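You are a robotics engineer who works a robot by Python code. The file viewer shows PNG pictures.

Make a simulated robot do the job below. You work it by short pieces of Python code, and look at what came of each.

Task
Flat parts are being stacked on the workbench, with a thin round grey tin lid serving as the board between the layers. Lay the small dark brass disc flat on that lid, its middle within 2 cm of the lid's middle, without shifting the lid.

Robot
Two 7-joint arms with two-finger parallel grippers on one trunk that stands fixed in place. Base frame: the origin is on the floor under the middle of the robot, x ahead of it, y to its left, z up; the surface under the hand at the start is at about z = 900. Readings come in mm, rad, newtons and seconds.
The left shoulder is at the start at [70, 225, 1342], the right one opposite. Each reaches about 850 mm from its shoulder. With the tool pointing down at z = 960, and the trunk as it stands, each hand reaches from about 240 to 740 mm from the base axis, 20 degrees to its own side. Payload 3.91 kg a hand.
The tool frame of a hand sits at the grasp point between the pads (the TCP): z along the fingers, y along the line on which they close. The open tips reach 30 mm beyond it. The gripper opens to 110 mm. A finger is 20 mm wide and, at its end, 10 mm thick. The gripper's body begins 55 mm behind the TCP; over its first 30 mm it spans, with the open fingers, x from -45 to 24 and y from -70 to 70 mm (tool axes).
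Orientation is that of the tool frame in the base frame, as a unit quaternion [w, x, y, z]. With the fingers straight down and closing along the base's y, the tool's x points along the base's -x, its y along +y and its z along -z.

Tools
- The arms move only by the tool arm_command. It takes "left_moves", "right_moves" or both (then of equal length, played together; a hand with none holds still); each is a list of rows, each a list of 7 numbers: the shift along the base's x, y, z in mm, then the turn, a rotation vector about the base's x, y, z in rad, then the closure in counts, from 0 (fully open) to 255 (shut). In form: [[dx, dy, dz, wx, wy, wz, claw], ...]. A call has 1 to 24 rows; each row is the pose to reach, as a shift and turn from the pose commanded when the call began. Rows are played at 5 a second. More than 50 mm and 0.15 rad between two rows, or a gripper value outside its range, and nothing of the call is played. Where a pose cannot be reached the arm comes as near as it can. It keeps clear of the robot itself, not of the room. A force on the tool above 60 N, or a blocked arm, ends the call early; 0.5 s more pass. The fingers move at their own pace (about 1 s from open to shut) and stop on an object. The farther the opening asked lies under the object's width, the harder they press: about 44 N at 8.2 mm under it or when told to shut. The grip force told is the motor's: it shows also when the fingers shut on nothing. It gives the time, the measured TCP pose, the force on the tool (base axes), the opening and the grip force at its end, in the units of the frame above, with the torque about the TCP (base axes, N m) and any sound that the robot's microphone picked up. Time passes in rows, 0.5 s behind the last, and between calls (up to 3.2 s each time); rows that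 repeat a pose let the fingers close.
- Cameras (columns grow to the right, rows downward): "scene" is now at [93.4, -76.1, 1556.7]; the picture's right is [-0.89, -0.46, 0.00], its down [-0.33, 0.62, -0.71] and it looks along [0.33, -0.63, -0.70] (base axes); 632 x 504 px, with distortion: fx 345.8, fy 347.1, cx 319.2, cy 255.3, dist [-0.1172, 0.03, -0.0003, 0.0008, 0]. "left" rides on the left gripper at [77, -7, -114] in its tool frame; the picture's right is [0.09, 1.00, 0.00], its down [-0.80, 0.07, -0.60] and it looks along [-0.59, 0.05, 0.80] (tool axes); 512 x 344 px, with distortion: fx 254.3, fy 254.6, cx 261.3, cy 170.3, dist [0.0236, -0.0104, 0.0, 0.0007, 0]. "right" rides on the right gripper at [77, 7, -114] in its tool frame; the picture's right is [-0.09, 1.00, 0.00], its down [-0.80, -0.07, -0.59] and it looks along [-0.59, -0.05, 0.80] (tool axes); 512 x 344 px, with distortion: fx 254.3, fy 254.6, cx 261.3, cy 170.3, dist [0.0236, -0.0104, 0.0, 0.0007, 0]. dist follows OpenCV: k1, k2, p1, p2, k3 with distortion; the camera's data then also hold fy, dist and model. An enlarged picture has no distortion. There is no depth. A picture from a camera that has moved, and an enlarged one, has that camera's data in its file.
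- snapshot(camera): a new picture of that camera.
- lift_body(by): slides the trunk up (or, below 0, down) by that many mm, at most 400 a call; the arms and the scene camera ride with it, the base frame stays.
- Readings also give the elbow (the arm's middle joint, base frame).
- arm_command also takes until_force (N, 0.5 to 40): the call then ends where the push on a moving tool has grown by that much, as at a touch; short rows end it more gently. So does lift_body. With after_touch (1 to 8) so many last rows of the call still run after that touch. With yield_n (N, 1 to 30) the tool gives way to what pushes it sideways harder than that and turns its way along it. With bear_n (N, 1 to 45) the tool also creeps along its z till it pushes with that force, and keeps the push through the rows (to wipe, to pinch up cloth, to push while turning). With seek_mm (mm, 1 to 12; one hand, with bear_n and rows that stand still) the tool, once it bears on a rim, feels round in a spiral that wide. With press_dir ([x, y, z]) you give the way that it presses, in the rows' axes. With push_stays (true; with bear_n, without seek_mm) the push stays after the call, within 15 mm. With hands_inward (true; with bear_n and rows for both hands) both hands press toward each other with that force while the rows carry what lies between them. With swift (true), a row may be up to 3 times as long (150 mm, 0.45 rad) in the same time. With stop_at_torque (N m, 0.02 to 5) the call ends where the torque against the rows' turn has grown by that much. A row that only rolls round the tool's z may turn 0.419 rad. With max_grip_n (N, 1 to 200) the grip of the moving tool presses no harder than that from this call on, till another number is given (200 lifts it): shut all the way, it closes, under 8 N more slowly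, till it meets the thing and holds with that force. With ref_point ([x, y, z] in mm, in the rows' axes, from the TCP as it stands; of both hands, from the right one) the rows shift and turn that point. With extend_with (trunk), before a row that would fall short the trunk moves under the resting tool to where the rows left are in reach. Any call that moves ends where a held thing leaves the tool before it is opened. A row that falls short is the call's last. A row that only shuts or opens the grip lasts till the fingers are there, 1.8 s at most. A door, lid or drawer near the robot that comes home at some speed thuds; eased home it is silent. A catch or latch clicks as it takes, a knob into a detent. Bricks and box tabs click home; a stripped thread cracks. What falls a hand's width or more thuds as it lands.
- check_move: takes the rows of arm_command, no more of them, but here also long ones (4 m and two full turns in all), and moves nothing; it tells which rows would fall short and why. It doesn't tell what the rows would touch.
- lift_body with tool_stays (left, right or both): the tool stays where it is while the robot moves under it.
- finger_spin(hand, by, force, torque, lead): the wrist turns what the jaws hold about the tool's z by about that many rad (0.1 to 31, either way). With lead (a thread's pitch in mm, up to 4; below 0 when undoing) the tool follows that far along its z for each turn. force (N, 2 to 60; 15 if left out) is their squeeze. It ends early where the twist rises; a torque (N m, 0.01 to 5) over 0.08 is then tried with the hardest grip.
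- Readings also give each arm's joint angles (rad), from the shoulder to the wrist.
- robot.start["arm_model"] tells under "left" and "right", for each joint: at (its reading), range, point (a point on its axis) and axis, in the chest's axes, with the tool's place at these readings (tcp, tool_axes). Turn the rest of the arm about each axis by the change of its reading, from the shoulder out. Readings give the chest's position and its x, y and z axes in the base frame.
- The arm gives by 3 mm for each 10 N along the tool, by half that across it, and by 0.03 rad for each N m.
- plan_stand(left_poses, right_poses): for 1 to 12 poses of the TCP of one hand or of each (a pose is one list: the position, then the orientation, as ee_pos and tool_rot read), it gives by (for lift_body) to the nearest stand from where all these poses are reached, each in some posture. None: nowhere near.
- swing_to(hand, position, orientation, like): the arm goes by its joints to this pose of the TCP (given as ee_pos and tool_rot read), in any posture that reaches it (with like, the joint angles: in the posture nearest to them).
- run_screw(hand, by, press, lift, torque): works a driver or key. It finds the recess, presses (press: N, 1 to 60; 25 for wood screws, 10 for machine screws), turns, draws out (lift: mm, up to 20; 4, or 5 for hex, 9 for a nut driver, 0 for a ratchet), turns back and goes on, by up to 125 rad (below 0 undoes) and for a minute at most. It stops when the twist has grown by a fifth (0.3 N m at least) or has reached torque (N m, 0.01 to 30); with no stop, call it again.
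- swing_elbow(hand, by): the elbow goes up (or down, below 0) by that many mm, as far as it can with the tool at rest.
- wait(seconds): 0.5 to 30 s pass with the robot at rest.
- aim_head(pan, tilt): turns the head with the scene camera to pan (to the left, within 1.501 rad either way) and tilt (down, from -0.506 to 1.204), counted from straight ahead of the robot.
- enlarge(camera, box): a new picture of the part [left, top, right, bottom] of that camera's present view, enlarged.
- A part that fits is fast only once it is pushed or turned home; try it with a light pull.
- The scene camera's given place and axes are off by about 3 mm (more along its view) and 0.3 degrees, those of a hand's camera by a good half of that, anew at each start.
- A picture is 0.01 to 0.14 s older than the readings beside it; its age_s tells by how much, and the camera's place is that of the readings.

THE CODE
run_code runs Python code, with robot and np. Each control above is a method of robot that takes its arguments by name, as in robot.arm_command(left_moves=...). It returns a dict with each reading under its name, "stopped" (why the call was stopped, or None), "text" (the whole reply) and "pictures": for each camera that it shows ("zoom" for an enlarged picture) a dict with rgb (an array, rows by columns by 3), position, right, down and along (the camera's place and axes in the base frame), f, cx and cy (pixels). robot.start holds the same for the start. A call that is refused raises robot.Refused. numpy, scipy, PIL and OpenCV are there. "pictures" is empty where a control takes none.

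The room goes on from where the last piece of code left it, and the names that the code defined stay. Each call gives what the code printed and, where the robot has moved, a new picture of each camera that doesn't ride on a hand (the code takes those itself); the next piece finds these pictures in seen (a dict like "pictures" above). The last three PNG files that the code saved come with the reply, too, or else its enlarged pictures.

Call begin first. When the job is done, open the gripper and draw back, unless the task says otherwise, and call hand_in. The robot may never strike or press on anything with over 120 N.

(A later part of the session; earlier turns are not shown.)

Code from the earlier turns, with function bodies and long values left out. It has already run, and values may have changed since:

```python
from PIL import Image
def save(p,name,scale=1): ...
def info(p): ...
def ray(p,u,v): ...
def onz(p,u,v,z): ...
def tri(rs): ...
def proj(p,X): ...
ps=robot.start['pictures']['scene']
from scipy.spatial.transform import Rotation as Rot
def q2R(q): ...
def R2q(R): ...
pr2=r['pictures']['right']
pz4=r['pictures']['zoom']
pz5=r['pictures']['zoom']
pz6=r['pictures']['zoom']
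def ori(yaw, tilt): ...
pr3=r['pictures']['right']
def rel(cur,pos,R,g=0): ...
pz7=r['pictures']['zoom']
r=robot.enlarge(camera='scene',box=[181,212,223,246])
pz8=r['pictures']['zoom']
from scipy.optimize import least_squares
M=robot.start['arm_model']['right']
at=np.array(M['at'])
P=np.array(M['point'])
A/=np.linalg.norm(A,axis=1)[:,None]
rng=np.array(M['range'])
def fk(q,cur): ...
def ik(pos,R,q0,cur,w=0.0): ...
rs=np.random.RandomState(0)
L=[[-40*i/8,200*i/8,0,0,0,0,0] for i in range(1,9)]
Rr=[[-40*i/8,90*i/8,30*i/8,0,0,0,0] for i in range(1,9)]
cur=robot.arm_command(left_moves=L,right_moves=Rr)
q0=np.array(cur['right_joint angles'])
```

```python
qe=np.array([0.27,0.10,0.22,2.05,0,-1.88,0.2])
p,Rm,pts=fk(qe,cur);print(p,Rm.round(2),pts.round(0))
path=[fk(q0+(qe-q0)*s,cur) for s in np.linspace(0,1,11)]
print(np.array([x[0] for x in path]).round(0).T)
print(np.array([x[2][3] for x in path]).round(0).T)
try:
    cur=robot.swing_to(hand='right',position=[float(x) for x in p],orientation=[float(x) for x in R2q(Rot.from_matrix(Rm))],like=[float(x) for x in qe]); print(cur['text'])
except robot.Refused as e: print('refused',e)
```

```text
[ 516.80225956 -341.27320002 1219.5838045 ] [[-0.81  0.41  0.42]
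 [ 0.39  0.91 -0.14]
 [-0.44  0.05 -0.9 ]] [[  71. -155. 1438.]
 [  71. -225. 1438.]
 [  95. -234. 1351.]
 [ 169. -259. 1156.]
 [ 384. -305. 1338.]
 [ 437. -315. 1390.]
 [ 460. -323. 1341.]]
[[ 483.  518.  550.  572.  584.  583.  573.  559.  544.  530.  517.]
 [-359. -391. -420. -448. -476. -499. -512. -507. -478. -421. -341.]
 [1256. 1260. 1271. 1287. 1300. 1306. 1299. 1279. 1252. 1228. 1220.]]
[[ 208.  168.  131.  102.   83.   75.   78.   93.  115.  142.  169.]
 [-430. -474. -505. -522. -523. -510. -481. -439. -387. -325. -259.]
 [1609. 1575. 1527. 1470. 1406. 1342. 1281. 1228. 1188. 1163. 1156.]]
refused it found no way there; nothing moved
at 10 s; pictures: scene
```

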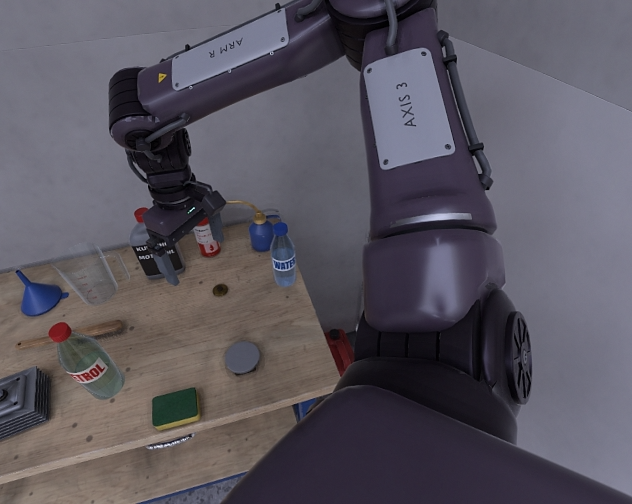

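```python
def dev(qa,qb):
    path=np.array([fk(qa+(qb-qa)*s,cur)[0] for s in np.linspace(0,1,21)])
    a,b=path[0],path[-1];u=b-a
    t=np.clip((path-a)@u/(u@u),0,1)
    return np.linalg.norm(path-(a+t[:,None]*u),axis=1).max(),path[:,2].min(),path[:,0].max(),path[:,1].min()
cands=[[0.15,0.3,0.3,2.0,0,-1.5,0.2],[0.1,0.4,0.3,2.0,0,-1.4,0.2],[0.1,0.5,0.2,2.0,-0.3,-1.3,0.4],[0.2,0.5,0.2,1.9,-0.3,-1.5,0.4],[0.0,0.6,0.1,2.0,-0.5,-1.2,0.6]]
for c in cands:
    c=np.array(c);p,Rm,pts=fk(c,cur);print(c,p.round(0),Rm[:,2].round(2),np.round(dev(q0,c)),pts[3].round(0))
```

```text
[ 0.15  0.3   0.3   2.    0.   -1.5   0.2 ] [ 535. -450. 1223.] [ 0.57 -0.4  -0.72] [ 125. 1223.  592. -525.] [ 132. -319. 1159.]
[ 0.1  0.4  0.3  2.   0.  -1.4  0.2] [ 536. -477. 1237.] [ 0.61 -0.48 -0.64] [ 105. 1237.  594. -525.] [ 117. -347. 1167.]
[ 0.1  0.5  0.2  2.  -0.3 -1.3  0.4] [ 564. -427. 1236.] [ 0.7  -0.41 -0.59] [  63. 1236.  579. -478.] [ 116. -372. 1180.]
[ 0.2  0.5  0.2  1.9 -0.3 -1.5  0.4] [ 556. -460. 1227.] [ 0.53 -0.49 -0.69] [  95. 1227.  581. -530.] [ 142. -372. 1185.]
[ 0.   0.6  0.1  2.  -0.5 -1.2  0.6] [ 551. -381. 1171.] [ 0.69 -0.32 -0.65] [  83. 1171.  553. -457.] [  91. -396. 1191.]
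at 10 s; pictures: none, as the robot has not moved
```

```python
qe=np.array(cands[2]);p,Rm,pts=fk(qe,cur)
try:
    cur=robot.swing_to(hand='right',position=[float(x) for x in p],orientation=[float(x) for x in R2q(Rot.from_matrix(Rm))],like=[float(x) for x in qe]); print(cur['text'])
except robot.Refused as e: print('refused',e)
```

```text
clock: 14.5
left_ee_pos: [475.2, 63.9, 1294.2]
left_tool_rot: [-0.001, 0.001, 1.0, 0.001]
left_contact_force: [-0.3, 0.3, -0.1]
left_torque: [-0.02, 0.0, -0.01]
left_width: 110.1
left_grip_force: 0.1
left_joint angles: [2.618, 0.059, -2.548, 1.82, -0.501, 0.834, -3.021]
left_elbow: [234.3, 233.2, 1685.9]
right_ee_pos: [564.9, -426.7, 1235.9]
right_tool_rot: [0.405, 0.053, 0.89, -0.205]
right_contact_force: [-0.5, -0.1, 0.6]
right_torque: [0.0, -0.02, -0.01]
right_width: 110.3
right_grip_force: 0.1
right_joint angles: [0.204, 0.892, 0.051, 1.963, -0.99, -1.169, 1.361]
right_elbow: [127.1, -460.6, 1256.6]
trunk travel left (down, up): [-932.0, 8.0]
chest position: [4.7, -2.9, 1436.3]
chest axes: [[1.0, 0.0, -0.0037], [0.0, 1.0, 0.0016], [0.0037, -0.0016, 1.0]]
head pan, tilt: [-1.089, 0.771]
at 15 s; pictures: scene
```

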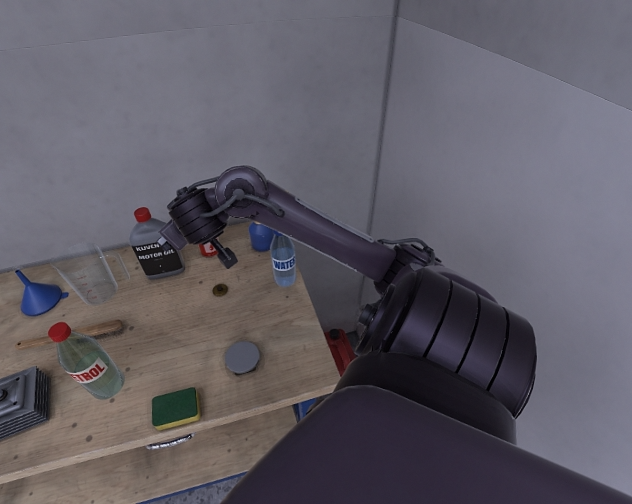

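```python
def rows_to(cur,pos,R,g=0,step=25,astep=0.09,n=None):
    t=np.array(rel(cur,pos,R,g))
    if n is None: n=int(max(1,np.ceil(np.linalg.norm(t[:3])/step),np.ceil(np.linalg.norm(t[3:6])/astep)))
    return [[float(x) for x in t[:6]*i/n]+[g] for i in range(1,n+1)]
for pos,tilt in (([580,-450,1130],0),([580,-450,1130],5),([600,-470,1150],0),([600,-470,1150],8)):
    print(pos,tilt,robot.check_move(right_moves=rows_to(cur,pos,ori(-27,tilt)))['text'])
for n,(p_,u,v) in dict(water=(pz6,661/1.5,250/1.5)).items():
    print(n,tri([ray(p_,u,v),ray(seen['scene'],280,228)]), [onz(p_,u,v,z) for z in (1050,1080,1100)], onz(p_,688/1.5,580/1.5,892))
```

```text
[580, -450, 1130] 0 every row is in reach
[580, -450, 1130] 5 every row is in reach
[600, -470, 1150] 0 every row is in reach
[600, -470, 1150] 8 every row is in reach
water (array([ 468.8977596 , -594.3590416 , 1122.73301203]), [np.float64(1.0030849727692501), np.float64(1.00308497276942)]) [array([ 530.54147551, -682.01989797, 1050.        ]), array([ 504.76286316, -646.0804142 , 1080.        ]), array([ 487.57712159, -622.12075836, 1100.        ])] [ 492.42769201 -624.79169659  892.        ]
at 15 s; pictures: scene
```

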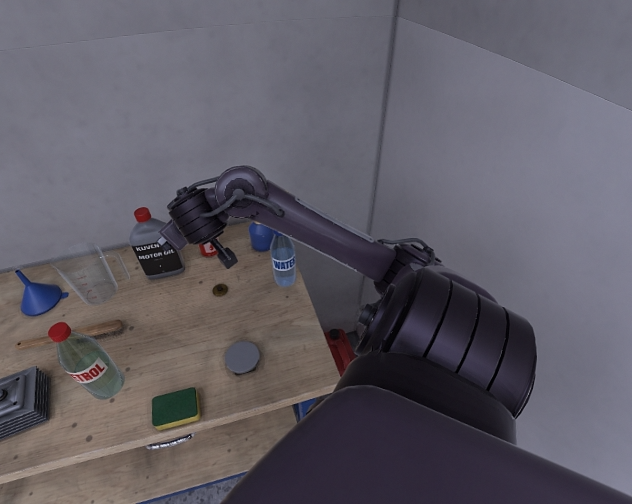

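```python
def brief(r):
    print(r['stopped'],'pos',r['right_ee_pos'],'rot',r['right_tool_rot'],'F',r['right_contact_force'],'w',r['right_width'],r['right_grip_force'],'\n q',r['right_joint angles'],'elbow',r['right_elbow'],'chest',r['chest position'])
    for l in r['text'].split('\n'):
        if 'reach' in l or 'sound' in l or 'heard' in l or 'stop' in l: print('  !',l)
cur=robot.arm_command(right_moves=rows_to(cur,[590,-465,1130],ori(-27,0),g=100)); brief(cur)
r=robot.snapshot(camera='right'); pr4=r['pictures']['right']; save(pr4,'r.png',2); info(pr4)
```

```text
None pos [588.7, -463.3, 1132.1] rot [-0.002, 0.235, 0.972, -0.003] F [-0.6, -0.5, 0.6] w 66.2 0.1 
 q [1.567, 0.754, -1.759, 0.712, -1.442, 0.138, 2.014] elbow [301.3, -417.3, 1432.5] chest [5.6, -2.2, 1435.7]
{'position': array([ 524.8, -421.7, 1244.5]), 'right': array([ 0.5344,  0.8452, -0.004 ]), 'down': array([ 0.682 , -0.4284,  0.5928]), 'along': array([ 0.4993, -0.3195, -0.8053]), 'f': 254.3, 'cx': 261.3, 'cy': 170.3, 'fy': 254.6, 'dist': array([ 0.0236, -0.0104,  0.    ,  0.0007,  0.    ]), 'model': 'radial', 'age_s': 0.111}
at 20 s; pictures: scene, r.png
```

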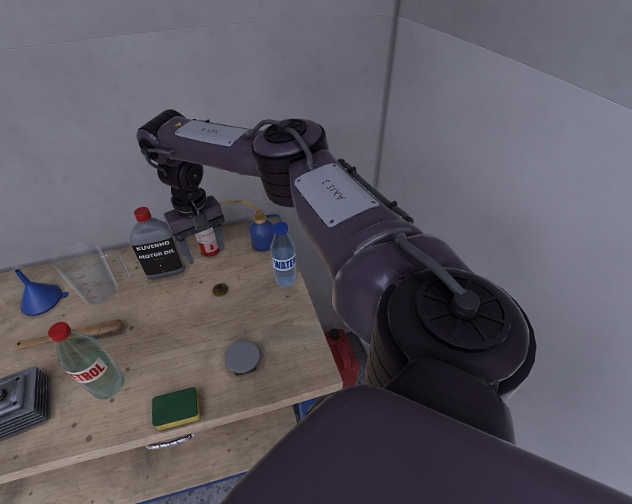

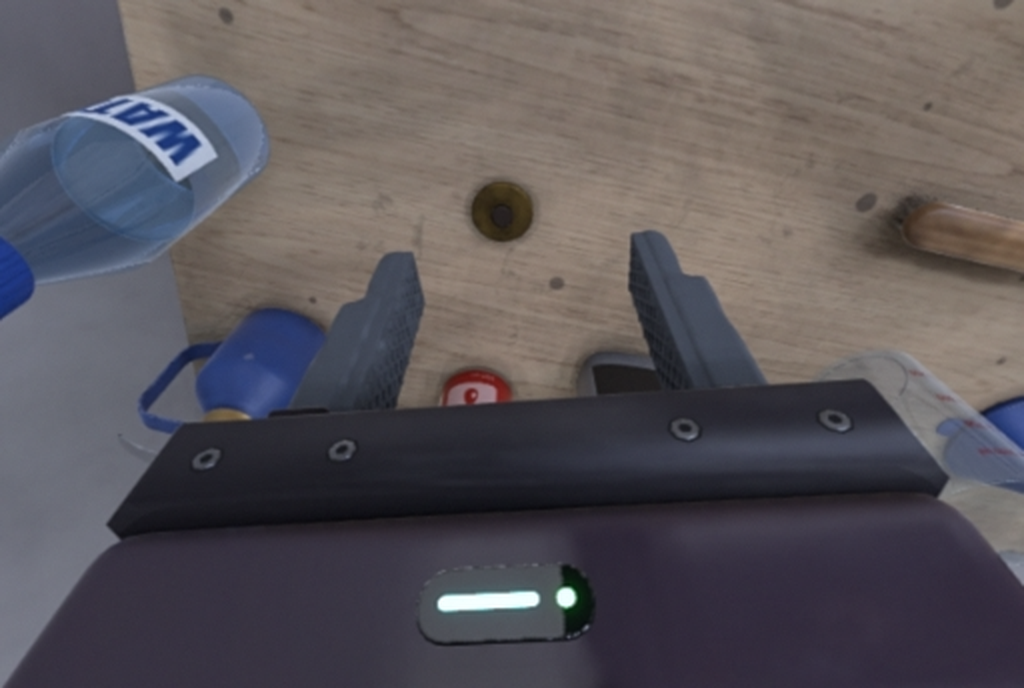

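```python
r=robot.enlarge(camera='right',box=[221,86,281,126]); pz9=r['pictures']['zoom']; save(pz9,'z9.png',1.5)
cur=robot.lift_body(by=-140); brief(cur)
r=robot.snapshot(camera='right'); pr5=r['pictures']['right']; save(pr5,'r.png',2)
for tilt in (0,4,8):
  for z in (990,960,920):
    print(tilt,z,robot.check_move(right_moves=rows_to(cur,[641,-510,z],ori(-27,tilt),g=100))['text'])
```

```text
None pos [588.2, -463.6, 990.7] rot [-0.002, 0.235, 0.972, -0.003] F [-0.1, 0.6, -0.1] w 66.2 0.1 
 q [1.564, 0.754, -1.751, 0.709, -1.445, 0.133, 2.009] elbow [299.2, -415.1, 1291.3] chest [4.8, -1.8, 1297.7]
0 990 right hand would fall short: row 2, 3 (row 2: joint 3 at its end (1 is at the shoulder); short by 5.0 mm and 0.0 rad; another posture of the arm reaches the last pose; with extend_with the robot looks for a place from which the rows are in reach)
0 960 right hand would fall short: row 3, 4 (row 3: joint 3 at its end (1 is at the shoulder); short by 11.0 mm and 0.0 rad; another posture of the arm reaches the last pose; with extend_with the robot looks for a place from which the rows are in reach)
0 920 right hand would fall short: row 3, 4 (row 3: joint 3 at its end (1 is at the shoulder); short by 17.0 mm and 0.0 rad; another posture of the arm reaches the last pose; with extend_with the robot looks for a place from which the rows are in reach)
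4 990 right hand would fall short: row 3 (row 3: joint 3 at its end (1 is at the shoulder); short by 11.0 mm and 0.017 rad; another posture of the arm reaches the last pose; with extend_with the robot looks for a place from which the rows are in reach)
4 960 right hand would fall short: row 4 (row 4: joint 3 at its end (1 is at the shoulder); short by 12.0 mm and 0.0 rad; another posture of the arm reaches the last pose; with extend_with the robot looks for a place from which the rows are in reach)
4 920 right hand would fall short: row 4 (row 4: joint 3 at its end (1 is at the shoulder); short by 21.0 mm and 0.017 rad; another posture of the arm reaches the last pose; with extend_with the robot looks for a place from which the rows are in reach)
8 990 every row is in reach
8 960 every row is in reach
8 920 every row is in reach
at 23 s; pictures: scene, z9.png, r.png
```

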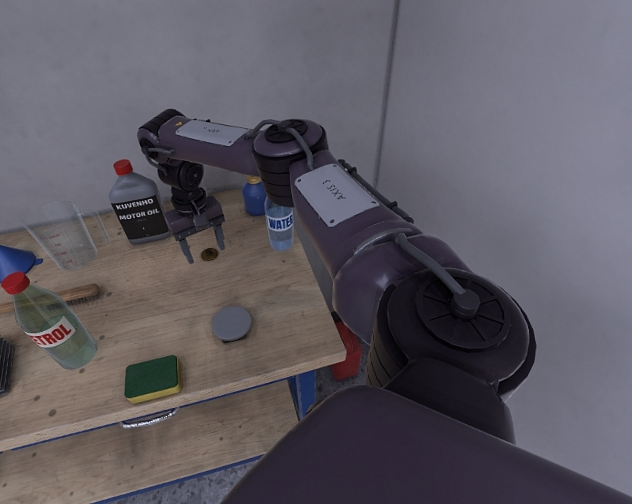

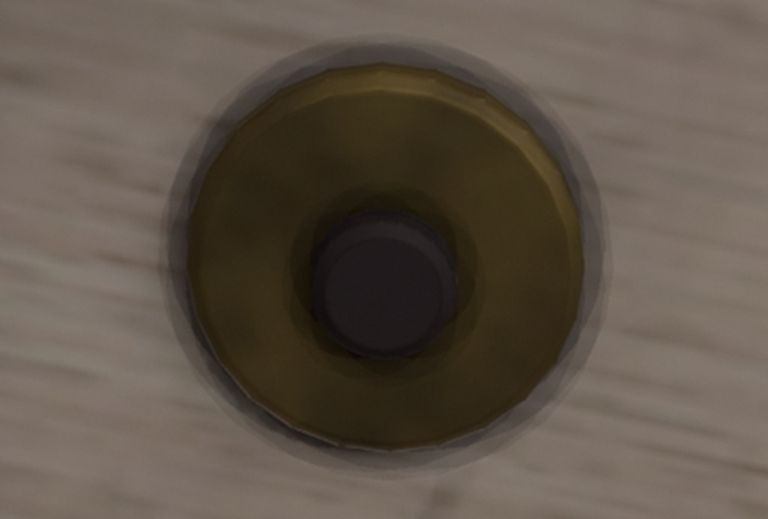

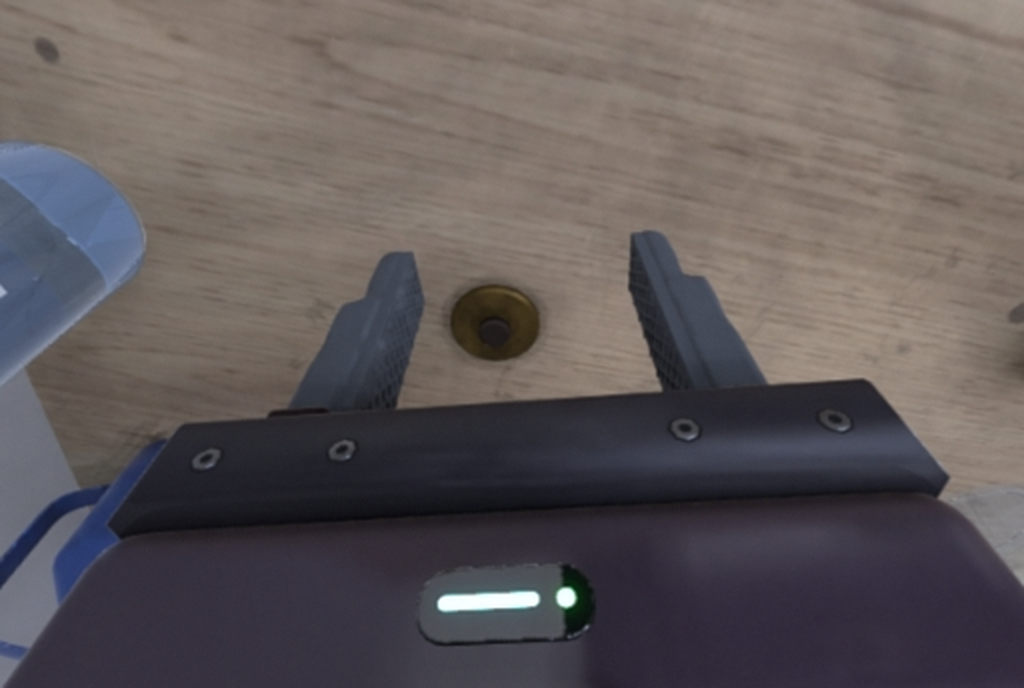

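```python
r=robot.enlarge(camera='right',box=[212,137,284,185]); pz10=r['pictures']['zoom']; save(pz10,'z10.png',1.5); info(pz10)
print('spot2',tri([ray(pr2,258/2,19/2),ray(pr3,119/2,47/2),ray(pr4,226/2,16/2),ray(pr5,47/2,49/2)]))
print('spot',tri([ray(pr2,456/2,354/2),ray(pr4,557/2,283/2)]))
print('knob',tri([ray(pz4,378/1.5,302/1.5),ray(pz9,383/1.5,293/1.5),ray(pr5,494.5/2,333/2)]))
print('knob',tri([ray(pz4,378/1.5,302/1.5),ray(pz9,383/1.5,293/1.5),ray(pr5,494.5/2,333/2),ray(pz5,313,208),ray(pz8,305,210)]))
```

```text
{'position': array([ 523.9, -423. , 1105.8]), 'right': array([ 0.5335,  0.8458, -0.0027]), 'down': array([ 0.6815, -0.428 ,  0.5936]), 'along': array([ 0.501 , -0.3185, -0.8047]), 'f': 1810.2, 'cx': 350.6, 'cy': 238.9, 'age_s': 0.094}
spot2 (array([ 454.35553448, -580.80919716,  896.28746152]), [np.float64(0.8095596882311911), np.float64(0.6730247906200458), np.float64(0.3870031421871432), np.float64(0.18676012371441533)])
spot (array([ 705.90286515, -506.35424467,  899.73813906]), [np.float64(0.1243695509470216), np.float64(0.12436955094692255)])
knob (array([ 635.27966233, -509.7384744 ,  910.25216228]), [np.float64(0.6260372304410846), np.float64(0.36077332501966486), np.float64(0.5415120499168588)])
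knob (array([ 641.13278383, -511.55196635,  899.73038124]), [np.float64(1.1421652191136689), np.float64(2.8589138460908363), np.float64(2.284568539351981), np.float64(2.860127593959174), np.float64(2.4382591520017756)])
at 23 s; pictures: z10.png
```

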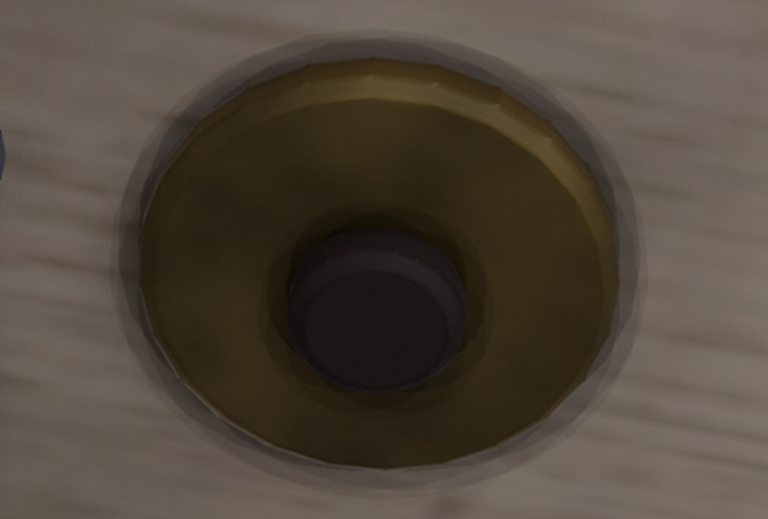

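```python
print('knob',tri([ray(pz4,378/1.5,302/1.5),ray(pz9,383/1.5,293/1.5),ray(pz10,376/1.5,329/1.5)]))
for z in (899,902,905): 
    a=onz(pz10,140/1.5,262/1.5,z);b=onz(pz10,619/1.5,268/1.5,z);print(z,(a+b)/2,np.linalg.norm(a-b), onz(pz10,378/1.5,98/1.5,z), onz(pz10,378/1.5,58/1.5,z), onz(pz10,382/1.5,468/1.5,z))
print([onz(pz10,376/1.5,329/1.5,z) for z in (908,910,912)])
for tilt in (0,2,4,5,6,8):
    R=ori(-27,tilt); tip=np.array([635,-509.5,904]); pos=tip-30*R.as_matrix()[:,2]
    a=rows_to(cur,pos+[0,0,40],R,g=100); b=rows_to(cur,pos,R,g=100)[-1]
    print(tilt,pos.round(1),robot.check_move(right_moves=a+[b])['text'])
```

```text
knob (array([ 634.46821363, -509.20053978,  912.59333065]), [np.float64(0.18149105091807902), np.float64(0.27568007234744946), np.float64(0.28229178889574336)])
899 [ 636.41198423 -510.57468295  899.        ] 44.212163645324985 [ 621.50562627 -500.66556669  899.        ] [ 618.1390223  -498.38678671  899.        ] [ 656.43006692 -523.8340615   899.        ]
902 [ 634.77979877 -509.30425718  902.        ] 43.570787963816414 [ 620.08968391 -499.53889019  902.        ] [ 616.7719185  -497.29316795  902.        ] [ 654.50748375 -522.37128498  902.        ]
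905 [ 633.14761332 -508.03383141  905.        ] 42.92941228230775 [ 618.67374156 -498.4122137   905.        ] [ 615.40481469 -496.19954918  905.        ] [ 652.58490057 -520.90850846  905.        ]
[array([ 637.1167456 , -510.94447342,  908.        ]), array([ 635.97198579, -510.0552472 ,  910.        ]), array([ 634.82722597, -509.16602098,  912.        ])]
0 [ 635.  -509.5  934. ] right hand would fall short: row 3, 4 (row 3: joint 3 at its end (1 is at the shoulder); short by 23.0 mm and 0.0 rad; another posture of the arm reaches the last pose; with extend_with the robot looks for a place from which the rows are in reach)
2 [ 634.1 -509.   934. ] right hand would fall short: row 3, 4 (row 3: joint 3 at its end (1 is at the shoulder); short by 13.0 mm and 0.0 rad; another posture of the arm reaches the last pose; with extend_with the robot looks for a place from which the rows are in reach)
4 [ 633.1 -508.5  933.9] right hand would fall short: row 4 (row 4: joint 3 at its end (1 is at the shoulder); short by 10.0 mm and 0.0 rad; another posture of the arm reaches the last pose; with extend_with the robot looks for a place from which the rows are in reach)
5 [ 632.7 -508.3  933.9] every row is in reach
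6 [ 632.2 -508.1  933.8] every row is in reach
8 [ 631.3 -507.6  933.7] every row is in reach
at 23 s; pictures: scene
```

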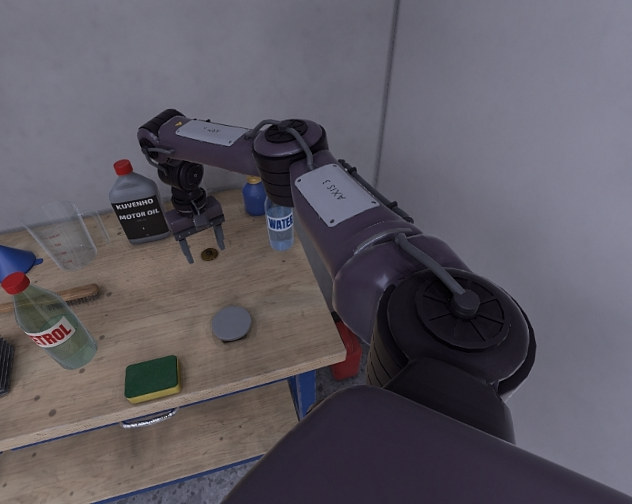

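```python
cur=robot.lift_body(by=-50,tool_stays='right'); brief(cur)
for tilt in (0,2,4,5,6,8):
    R=ori(-27,tilt); tip=np.array([635,-509.5,904]); pos=tip-30*R.as_matrix()[:,2]
    a=rows_to(cur,pos+[0,0,40],R,g=100); b=rows_to(cur,pos,R,g=100)[-1]
    c=rows_to(cur,[450,-359,985],R,g=100)[-1];d=rows_to(cur,[450,-359,945],R,g=100)[-1]
    print(tilt,pos.round(1),robot.check_move(right_moves=a+[b,a[-1],c,d])['text'])
```

```text
None pos [589.8, -464.5, 990.0] rot [-0.002, 0.235, 0.972, -0.003] F [0.6, -0.6, -0.2] w 66.2 0.0 
 q [1.731, 0.75, -1.953, 0.77, -1.464, 0.272, 2.056] elbow [300.0, -413.4, 1281.8] chest [5.5, -2.2, 1250.6]
0 [ 635.  -509.5  934. ] right hand would fall short: row 3, 4, 5 (row 3: joint 3 at its end (1 is at the shoulder); short by 22.0 mm and 0.0 rad; another posture of the arm reaches the last pose; with extend_with the robot looks for a place from which the rows are in reach)
2 [ 634.1 -509.   934. ] right hand would fall short: row 3, 4, 5 (row 3: joint 3 at its end (1 is at the shoulder); short by 12.0 mm and 0.0 rad; another posture of the arm reaches the last pose; with extend_with the robot looks for a place from which the rows are in reach)
4 [ 633.1 -508.5  933.9] every row is in reach
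5 [ 632.7 -508.3  933.9] every row is in reach
6 [ 632.2 -508.1  933.8] every row is in reach
8 [ 631.3 -507.6  933.7] every row is in reach
at 24 s; pictures: scene
```

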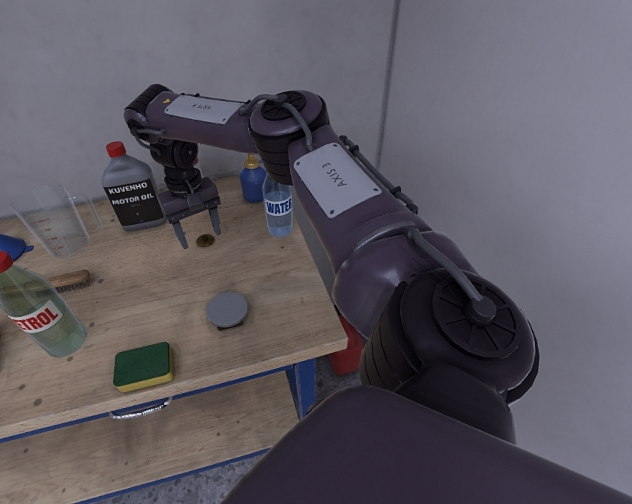

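```python
RG=ori(-27,7); zt=RG.as_matrix()[:,2]
tip=np.array([634.8,-509.4,930]); pos=tip-30*zt
a=rows_to(cur,pos,RG,g=183,step=10)
cur=robot.arm_command(right_moves=a+[a[-1]]*2); brief(cur); print(pos)
r=robot.snapshot(camera='right'); pr6=r['pictures']['right']; save(pr6,'r.png',2)
r=robot.enlarge(camera='right',box=[205,100,325,180]); pz11=r['pictures']['zoom']; save(pz11,'z11.png',1.5); info(pz11)
r=robot.enlarge(camera='scene',box=[175,205,235,255]); pz12=r['pictures']['zoom']; save(pz12,'z12.png',1); info(pz12)
```

```text
None pos [630.4, -506.7, 960.4] rot [0.062, 0.232, 0.971, -0.012] F [0.7, 0.6, 0.3] w 31.4 0.0 
 q [1.623, 0.616, -2.061, 0.443, -1.267, 0.393, 1.948] elbow [326.2, -384.2, 1255.0] chest [5.5, -2.1, 1252.4]
[ 631.5424086  -507.74017428  959.77638455]
{'position': array([ 552.5, -461.3, 1064.5]), 'right': array([0.5282, 0.849 , 0.0154]), 'down': array([ 0.6093, -0.3916,  0.6895]), 'along': array([ 0.5915, -0.3547, -0.7241]), 'f': 1086.6, 'cx': 240.1, 'cy': 301.7, 'age_s': 0.086}
{'position': array([  94.8,  -75.3, 1466.3]), 'right': array([-0.8858, -0.464 ,  0.0032]), 'down': array([-0.3265,  0.6183, -0.7149]), 'along': array([ 0.3298, -0.6343, -0.6992]), 'f': 3420.3, 'cx': 1465.9, 'cy': 506.9, 'age_s': 0.099}
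at 27 s; pictures: scene, r.png, z11.png, z12.png
```

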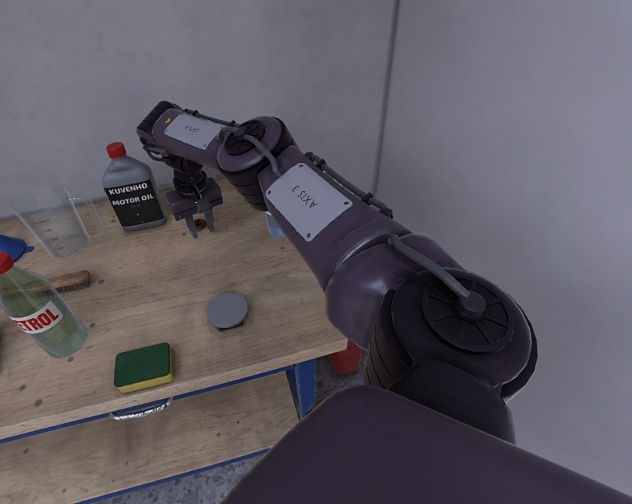

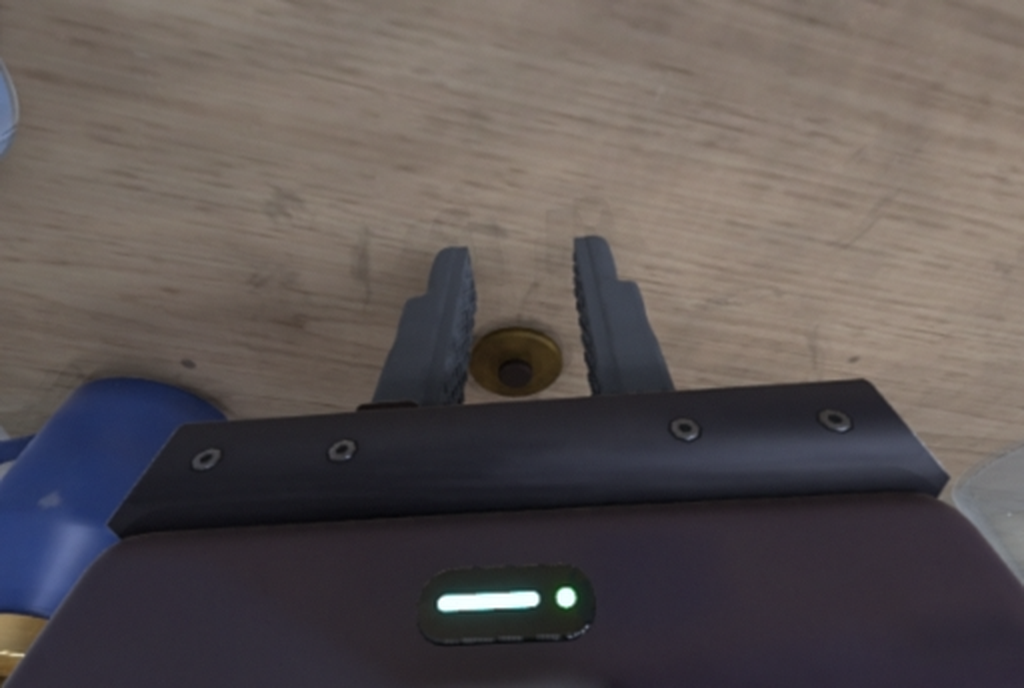

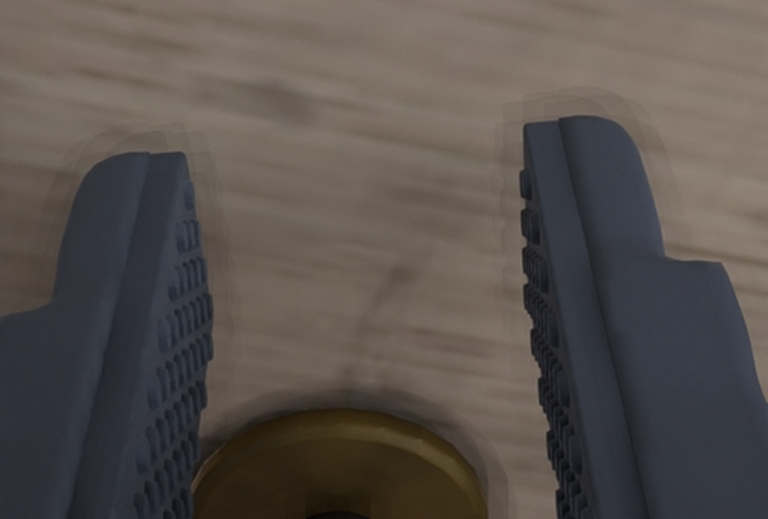

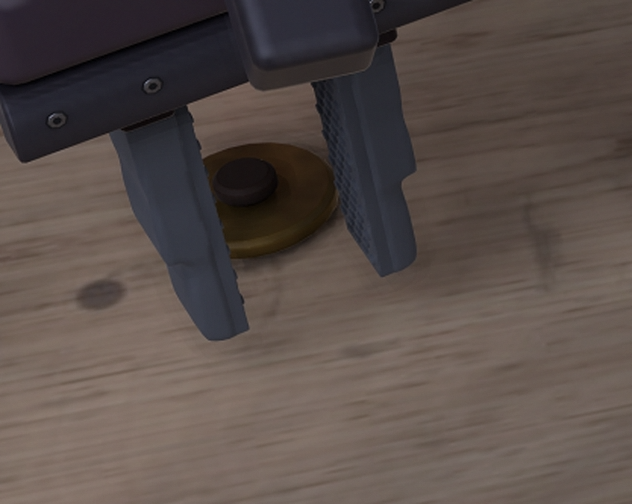

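```python
print(cur['text'])
print('new', onz(pr6,515/2,374/2,911), onz(pz12,245,175,911))
print('old proj',proj(pr6,[634.8,-509.4,911])*2, proj(pz12,[634.8,-509.4,911]), 'spot',proj(pz12,[705.9,-506.4,899.7]), 'tip',proj(pr6,np.array(cur['right_ee_pos'])+30*zt)*2,proj(pz12,np.array(cur['right_ee_pos'])+30*zt))
cur=robot.wait(seconds=2); brief(cur)
r=robot.snapshot(camera='right'); pr7=r['pictures']['right']; save(pr7,'r.png',2)
r=robot.enlarge(camera='right',box=[222,155,294,203]); pz13=r['pictures']['zoom']; save(pz13,'z13.png',1.5); info(pz13)
r=robot.enlarge(camera='scene',box=[100,140,300,340]); pz14=r['pictures']['zoom']; save(pz14,'z14.png',1.5); info(pz14)
```

```text
clock: 27.0
left_ee_pos: [474.6, 61.4, 1104.2]
left_tool_rot: [-0.001, 0.001, 1.0, 0.001]
left_contact_force: [-0.3, 0.0, 0.1]
left_mean force: [-0.15, -0.02, 0.1]
left_torque: [-0.02, 0.02, 0.03]
left_width: 110.1
left_grip_force: 0.1
left_joint angles: [2.616, 0.052, -2.557, 1.827, -0.483, 0.824, -3.011]
left_elbow: [235.3, 234.1, 1504.5]
right_ee_pos: [630.4, -506.7, 960.4]
right_tool_rot: [0.062, 0.232, 0.971, -0.012]
right_contact_force: [0.7, 0.6, 0.3]
right_mean force: [-0.05, -0.01, 0.14]
right_torque: [-0.01, 0.02, -0.01]
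right_width: 31.4
right_grip_force: 0.0
right_joint angles: [1.623, 0.616, -2.061, 0.443, -1.267, 0.393, 1.948]
right_elbow: [326.2, -384.2, 1255.0]
right joints allow a turn about the tool's z of: [1.222, -5.236]
trunk travel left (down, up): [-742.0, 198.0]
chest position: [5.5, -2.1, 1252.4]
chest axes: [[1.0, 0.0, -0.0046], [0.0, 1.0, 0.0018], [0.0046, -0.0018, 1.0]]
head pan, tilt: [-1.089, 0.771]
new [ 693.44640688 -550.14687872  911.        ] [ 691.20465005 -540.56940325  911.        ]
old proj [[523.39272067 234.39646761]] [[333.44987245 312.94765248]] spot [[118.85015496 267.36064991]] tip [[525.2903128  263.59768314]] [[315.68962433 255.66503337]]
None pos [628.1, -508.5, 960.5] rot [0.062, 0.232, 0.971, -0.012] F [0.2, -0.5, -0.4] w 31.4 0.0 
 q [1.625, 0.627, -2.053, 0.459, -1.267, 0.38, 1.951] elbow [325.1, -385.8, 1254.9] chest [5.6, -2.0, 1252.4]
{'position': array([ 551.3, -461.3, 1064.6]), 'right': array([0.5289, 0.8485, 0.0166]), 'down': array([ 0.6089, -0.393 ,  0.689 ]), 'along': array([ 0.5912, -0.3543, -0.7246]), 'f': 1808.2, 'cx': 279.5, 'cy': 110.9, 'age_s': 0.085}
{'position': array([  94.9,  -75.2, 1466.3]), 'right': array([-0.8858, -0.4641,  0.0033]), 'down': array([-0.3266,  0.6183, -0.7149]), 'along': array([ 0.3297, -0.6344, -0.6992]), 'f': 825.7, 'cx': 617.0, 'cy': 291.2, 'age_s': 0.098}
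at 29 s; pictures: scene, r.png, z13.png, z14.png
```

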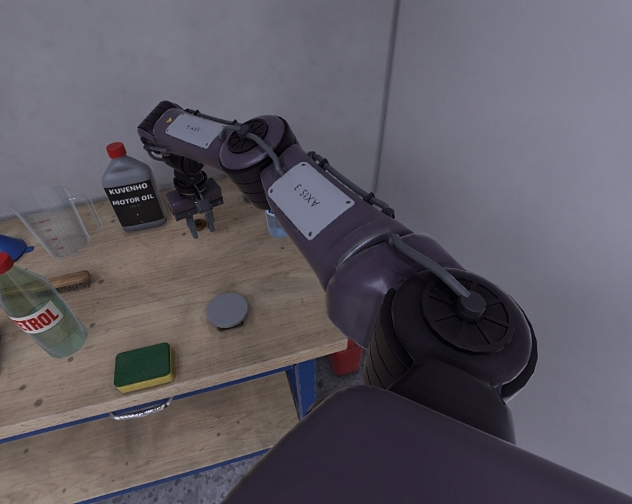

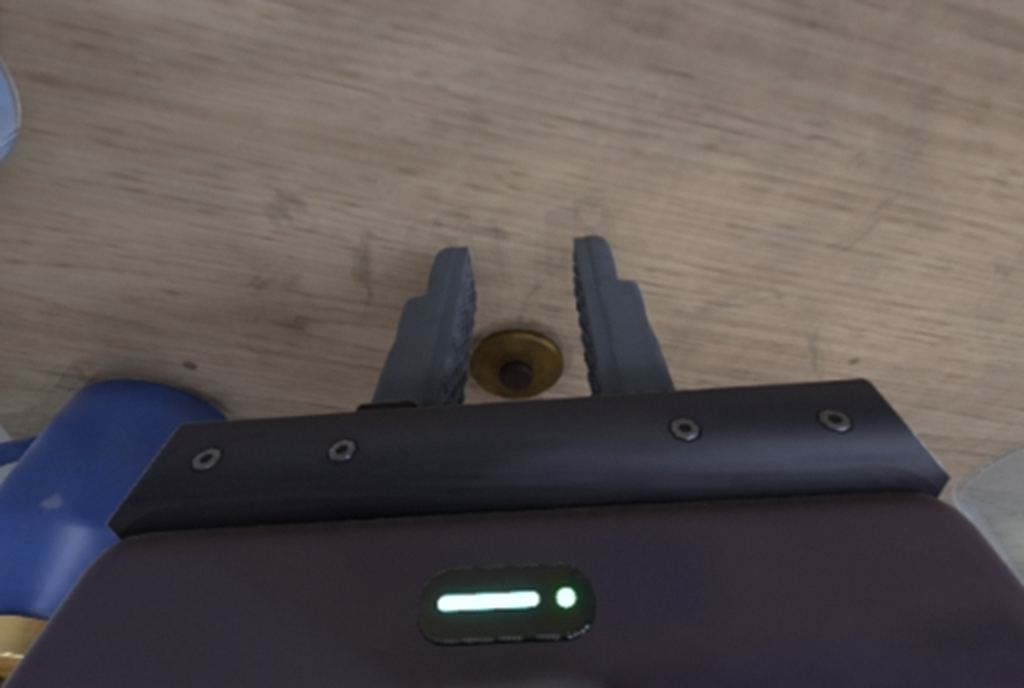

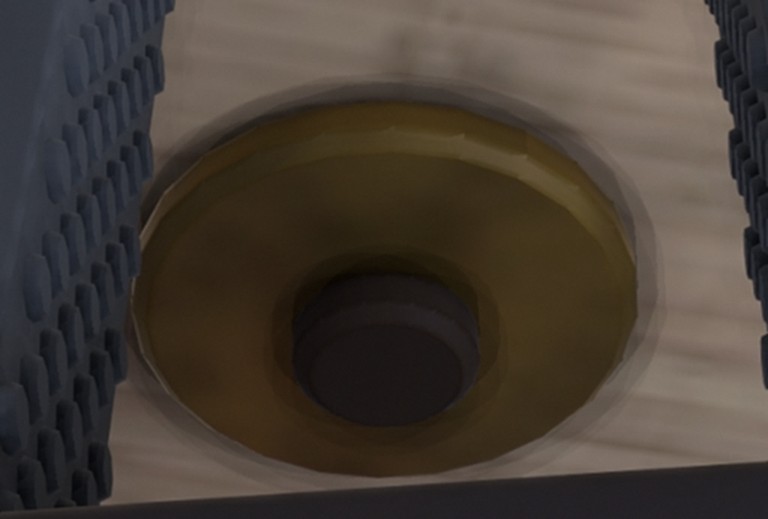

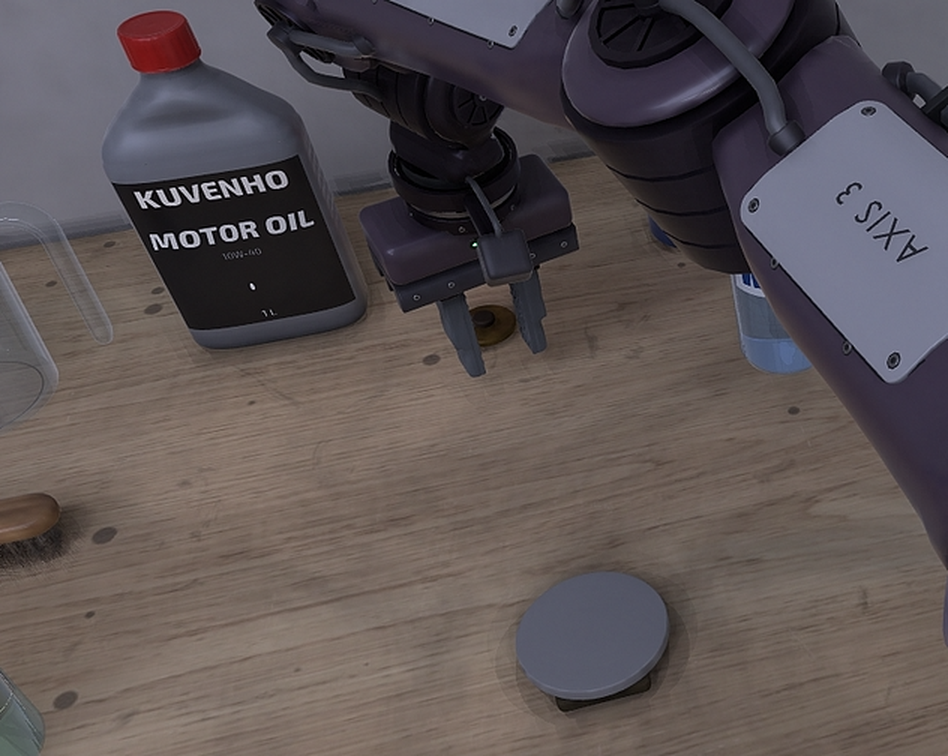

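```python
print(onz(pz13,387/1.5,372/1.5,911))
a=onz(pz13,133/1.5,295/1.5,902);b=onz(pz13,637/1.5,290/1.5,902);print((a+b)/2,np.linalg.norm(a-b))
D=np.array([693,-550,905.])
for tilt in (12,15,18,21,24,27):
    R=ori(-27,tilt); pos=D-30*R.as_matrix()[:,2]
    a=rows_to(cur,pos+[0,0,30],R,g=183); b=rows_to(cur,pos,R,g=183)[-1]
    print(tilt,robot.check_move(right_moves=a+[b])['text'])
import copy
for dz in (0,-50,-100):
  c2=dict(cur); c2['chest position']=np.array(cur['chest position'])+[0,0,dz]
  for tilt in (8,10,12,15,18):
    R=ori(-27,tilt); pos=D-30*R.as_matrix()[:,2]
    q,e=ik(pos,R,np.array([1.1,0.45,0.1,0.4,0,-1.5,0]),c2,w=0.3)
    print(dz,tilt,q.round(2),round(e,1),fk(q,c2)[2][3].round(0))
```

```text
[ 695.42722    -551.32525055  911.        ]
[ 695.1563844  -551.23929654  902.        ] 43.61193596304846
12 right hand would fall short: row 2, 3, 4 (row 2: joint 3 at its end (1 is at the shoulder); short by 18.0 mm and 0.017 rad; the last pose is in reach with the trunk moved by -50.0 mm; with extend_with the robot looks for a place from which the rows are in reach)
15 right hand would fall short: row 3, 4 (row 3: joint 3 at its end (1 is at the shoulder); short by 25.0 mm and 0.035 rad; another posture of the arm reaches the last pose; with extend_with the robot looks for a place from which the rows are in reach)
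18 every row is in reach
21 every row is in reach
24 every row is in reach
27 every row is in reach
0 8 [ 1.28  0.46  0.14  0.12  0.   -1.23 -0.01] 17.0 [ 332. -361. 1194.]
0 10 [ 1.27  0.46  0.14  0.12  0.   -1.21 -0.01] 11.7 [ 332. -361. 1193.]
0 12 [ 1.27  0.46  0.14  0.12  0.   -1.19 -0.01] 6.4 [ 332. -361. 1192.]
0 15 [ 1.17  0.45  0.18  0.28 -0.01 -1.23  0.  ] 0.0 [ 326. -358. 1166.]
0 18 [ 1.03  0.43  0.24  0.51 -0.02 -1.27  0.01] 0.0 [ 313. -352. 1129.]
-50 8 [ 1.36  0.47  0.1   0.12  0.   -1.33 -0.01] 11.1 [ 335. -363. 1166.]
-50 10 [ 1.36  0.47  0.1   0.12  0.   -1.31 -0.01] 5.7 [ 335. -363. 1166.]
-50 12 [ 1.35  0.47  0.1   0.12  0.   -1.29 -0.01] 0.3 [ 335. -363. 1165.]
-50 15 [ 1.13  0.45  0.2   0.48 -0.01 -1.4  -0.  ] 0.0 [ 323. -357. 1106.]
-50 18 [ 1.04  0.43  0.24  0.63 -0.01 -1.4  -0.  ] 0.0 [ 315. -352. 1081.]
-100 8 [ 1.44  0.48  0.06  0.12  0.   -1.41 -0.01] 8.0 [ 337. -364. 1139.]
-100 10 [ 1.44  0.48  0.06  0.12  0.   -1.4  -0.01] 2.5 [ 337. -364. 1138.]
-100 12 [ 1.31  0.47  0.13  0.34 -0.01 -1.47 -0.01] 0.0 [ 333. -362. 1102.]
-100 15 [ 1.17  0.45  0.18  0.55 -0.01 -1.5  -0.01] 0.0 [ 326. -358. 1067.]
-100 18 [ 1.09  0.43  0.22  0.69 -0.01 -1.51 -0.01] 0.0 [ 319. -354. 1044.]
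at 29 s; pictures: scene
```

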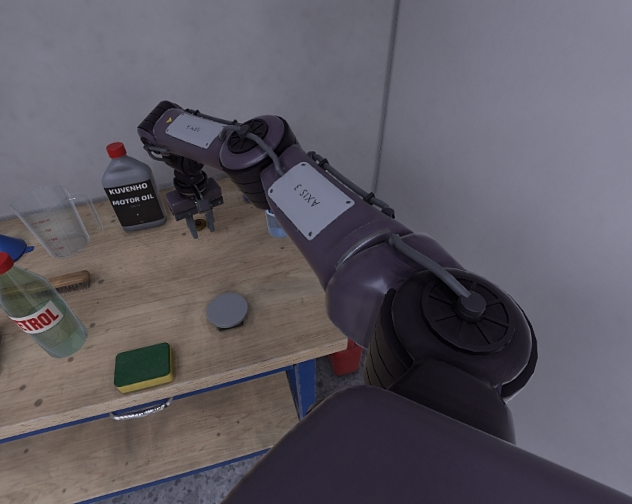

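```python
print('spray near foot',onz(pr4,477/2,372/2,900), onz(pz6,262/1.5,455/1.5,900))
print('oilcan near foot',onz(pr4,280/2,310/2,900),onz(pz6,555/1.5,424/1.5,900))
print('oilcan top',tri([ray(pr2,45/2,412/2),ray(pz6,540/1.5,195/1.5)]))
for z in (1060,1080,1100,1120): print('spout tip',onz(ps,208,176,z).round(0))
print('oil near foot',onz(pr4,620/2,352/2,900))
R=ori(-27,20); pos=np.array([695,-551,925])-30*R.as_matrix()[:,2]
for x in (-45,24):
  for y in (-70,70):
    print((pos+R.as_matrix()@[x,y,-55]).round(0))
```

```text
spray near foot [ 746.02798779 -610.75905591  900.        ] [ 747.3868539  -591.79950803  900.        ]
oilcan near foot [ 608.80714847 -707.30776989  900.        ] [ 619.96938469 -689.38275531  900.        ]
oilcan top (array([ 613.52486081, -697.8563623 , 1047.55058991]), [np.float64(0.35100427721454136), np.float64(0.3510042772141168)])
spout tip [ 742. -659. 1060.]
spout tip [ 716. -635. 1080.]
spout tip [ 690. -612. 1100.]
spout tip [ 664. -589. 1120.]
oil near foot [ 792.80281722 -494.45081206  900.        ]
[ 675. -619. 1020.]
[ 739. -495. 1020.]
[ 617. -590.  997.]
[ 681. -465.  997.]
at 29 s; pictures: none, as the robot has not moved
```

```python
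for uv in [(380,130),(410,128),(440,132),(470,142),(500,160),(520,178)]:
    print(uv,[ (x[0].round(0),round(x[1][0],1)) for x in [tri([ray(pr2,108/2,543/2),ray(pz6,uv[0]/1.5,uv[1]/1.5)]),tri([ray(pr2,55/2,505/2),ray(pz6,uv[0]/1.5,uv[1]/1.5)])]])
Image.fromarray(ps['rgb'][150:240,170:290]).resize((960,720),Image.LANCZOS).save('c.png')
```

```text
(380, 130) [(array([ 624., -612., 1126.]), np.float64(3.4)), (array([ 499., -488., 1216.]), np.float64(10.6))]
(410, 128) [(array([ 631., -630., 1116.]), np.float64(3.2)), (array([ 548., -553., 1173.]), np.float64(7.6))]
(440, 132) [(array([ 582., -586., 1149.]), np.float64(9.4)), (array([ 594., -616., 1130.]), np.float64(2.9))]
(470, 142) [(array([ 503., -509., 1203.]), np.float64(14.3)), (array([ 618., -654., 1102.]), np.float64(3.6))]
(500, 160) [(array([ 424., -429., 1259.]), np.float64(17.3)), (array([ 590., -631., 1116.]), np.float64(11.4))]
(520, 178) [(array([ 378., -382., 1292.]), np.float64(18.4)), (array([ 539., -574., 1154.]), np.float64(16.5))]
at 29 s; pictures: c.png
```

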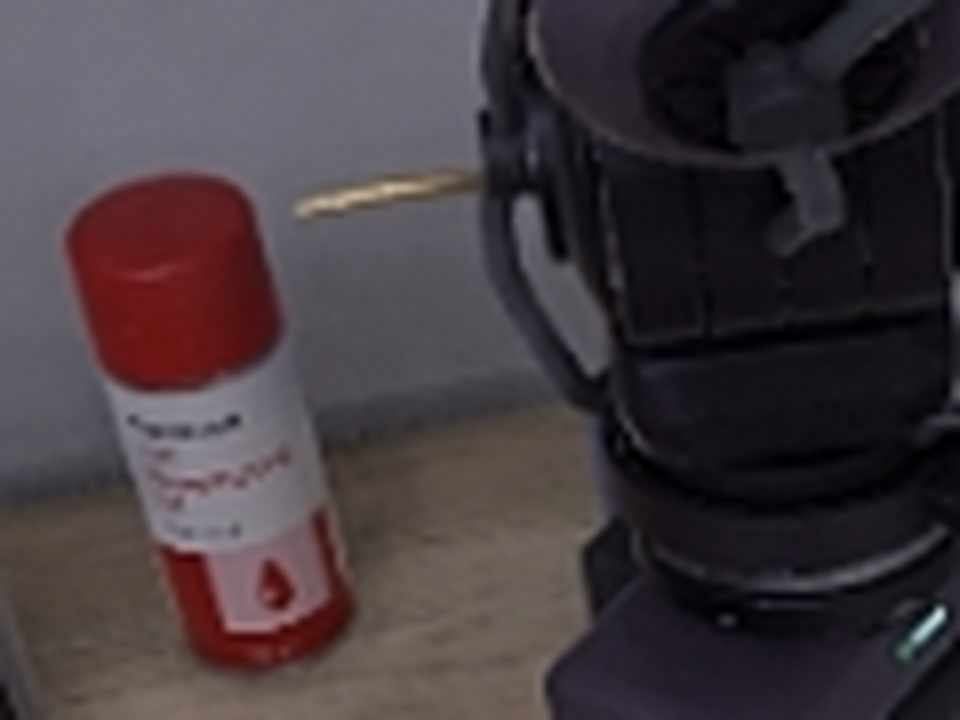

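```python
a=rows_to(cur,[560,-440,1000],ori(-27,10),g=183,step=15)
print(robot.check_move(right_moves=a)['text'])
cur=robot.arm_command(right_moves=a); brief(cur)
a=rows_to(cur,[560,-410,1070],ori(-55,42),g=0,step=15,astep=0.07)
t=robot.check_move(right_moves=a)['text'];print(t)
if t.startswith('every'):
    cur=robot.arm_command(right_moves=a); brief(cur)
r=robot.snapshot(camera='right'); pr8=r['pictures']['right']; save(pr8,'r.png',2)
r=robot.enlarge(camera='scene',box=[170,110,320,260]); pz15=r['pictures']['zoom']; save(pz15,'z15.png',1.5); info(pz15)
```

```text
every row is in reach
None pos [562.3, -438.9, 1000.9] rot [0.083, 0.231, 0.969, -0.024] F [0.1, 0.2, 0.1] w 31.4 0.1 
 q [1.857, 1.018, -1.979, 1.34, -1.325, 0.052, 2.358] elbow [240.2, -471.0, 1295.6] chest [5.2, -1.4, 1253.1]
right hand would fall short: row 9, 10, 11 (row 9: joint 5, 7 at its end (1 is at the shoulder); short by 5.0 mm and 0.052 rad; another posture of the arm reaches the last pose; with extend_with the robot looks for a place from which the rows are in reach)
{'position': array([  94.3,  -75.1, 1469.2]), 'right': array([-0.8858, -0.464 ,  0.003 ]), 'down': array([-0.3263,  0.6182, -0.7151]), 'along': array([ 0.33  , -0.6344, -0.699 ]), 'f': 1119.2, 'cx': 566.7, 'cy': 488.7, 'age_s': 0.094}
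at 32 s; pictures: scene, r.png, z15.png
```

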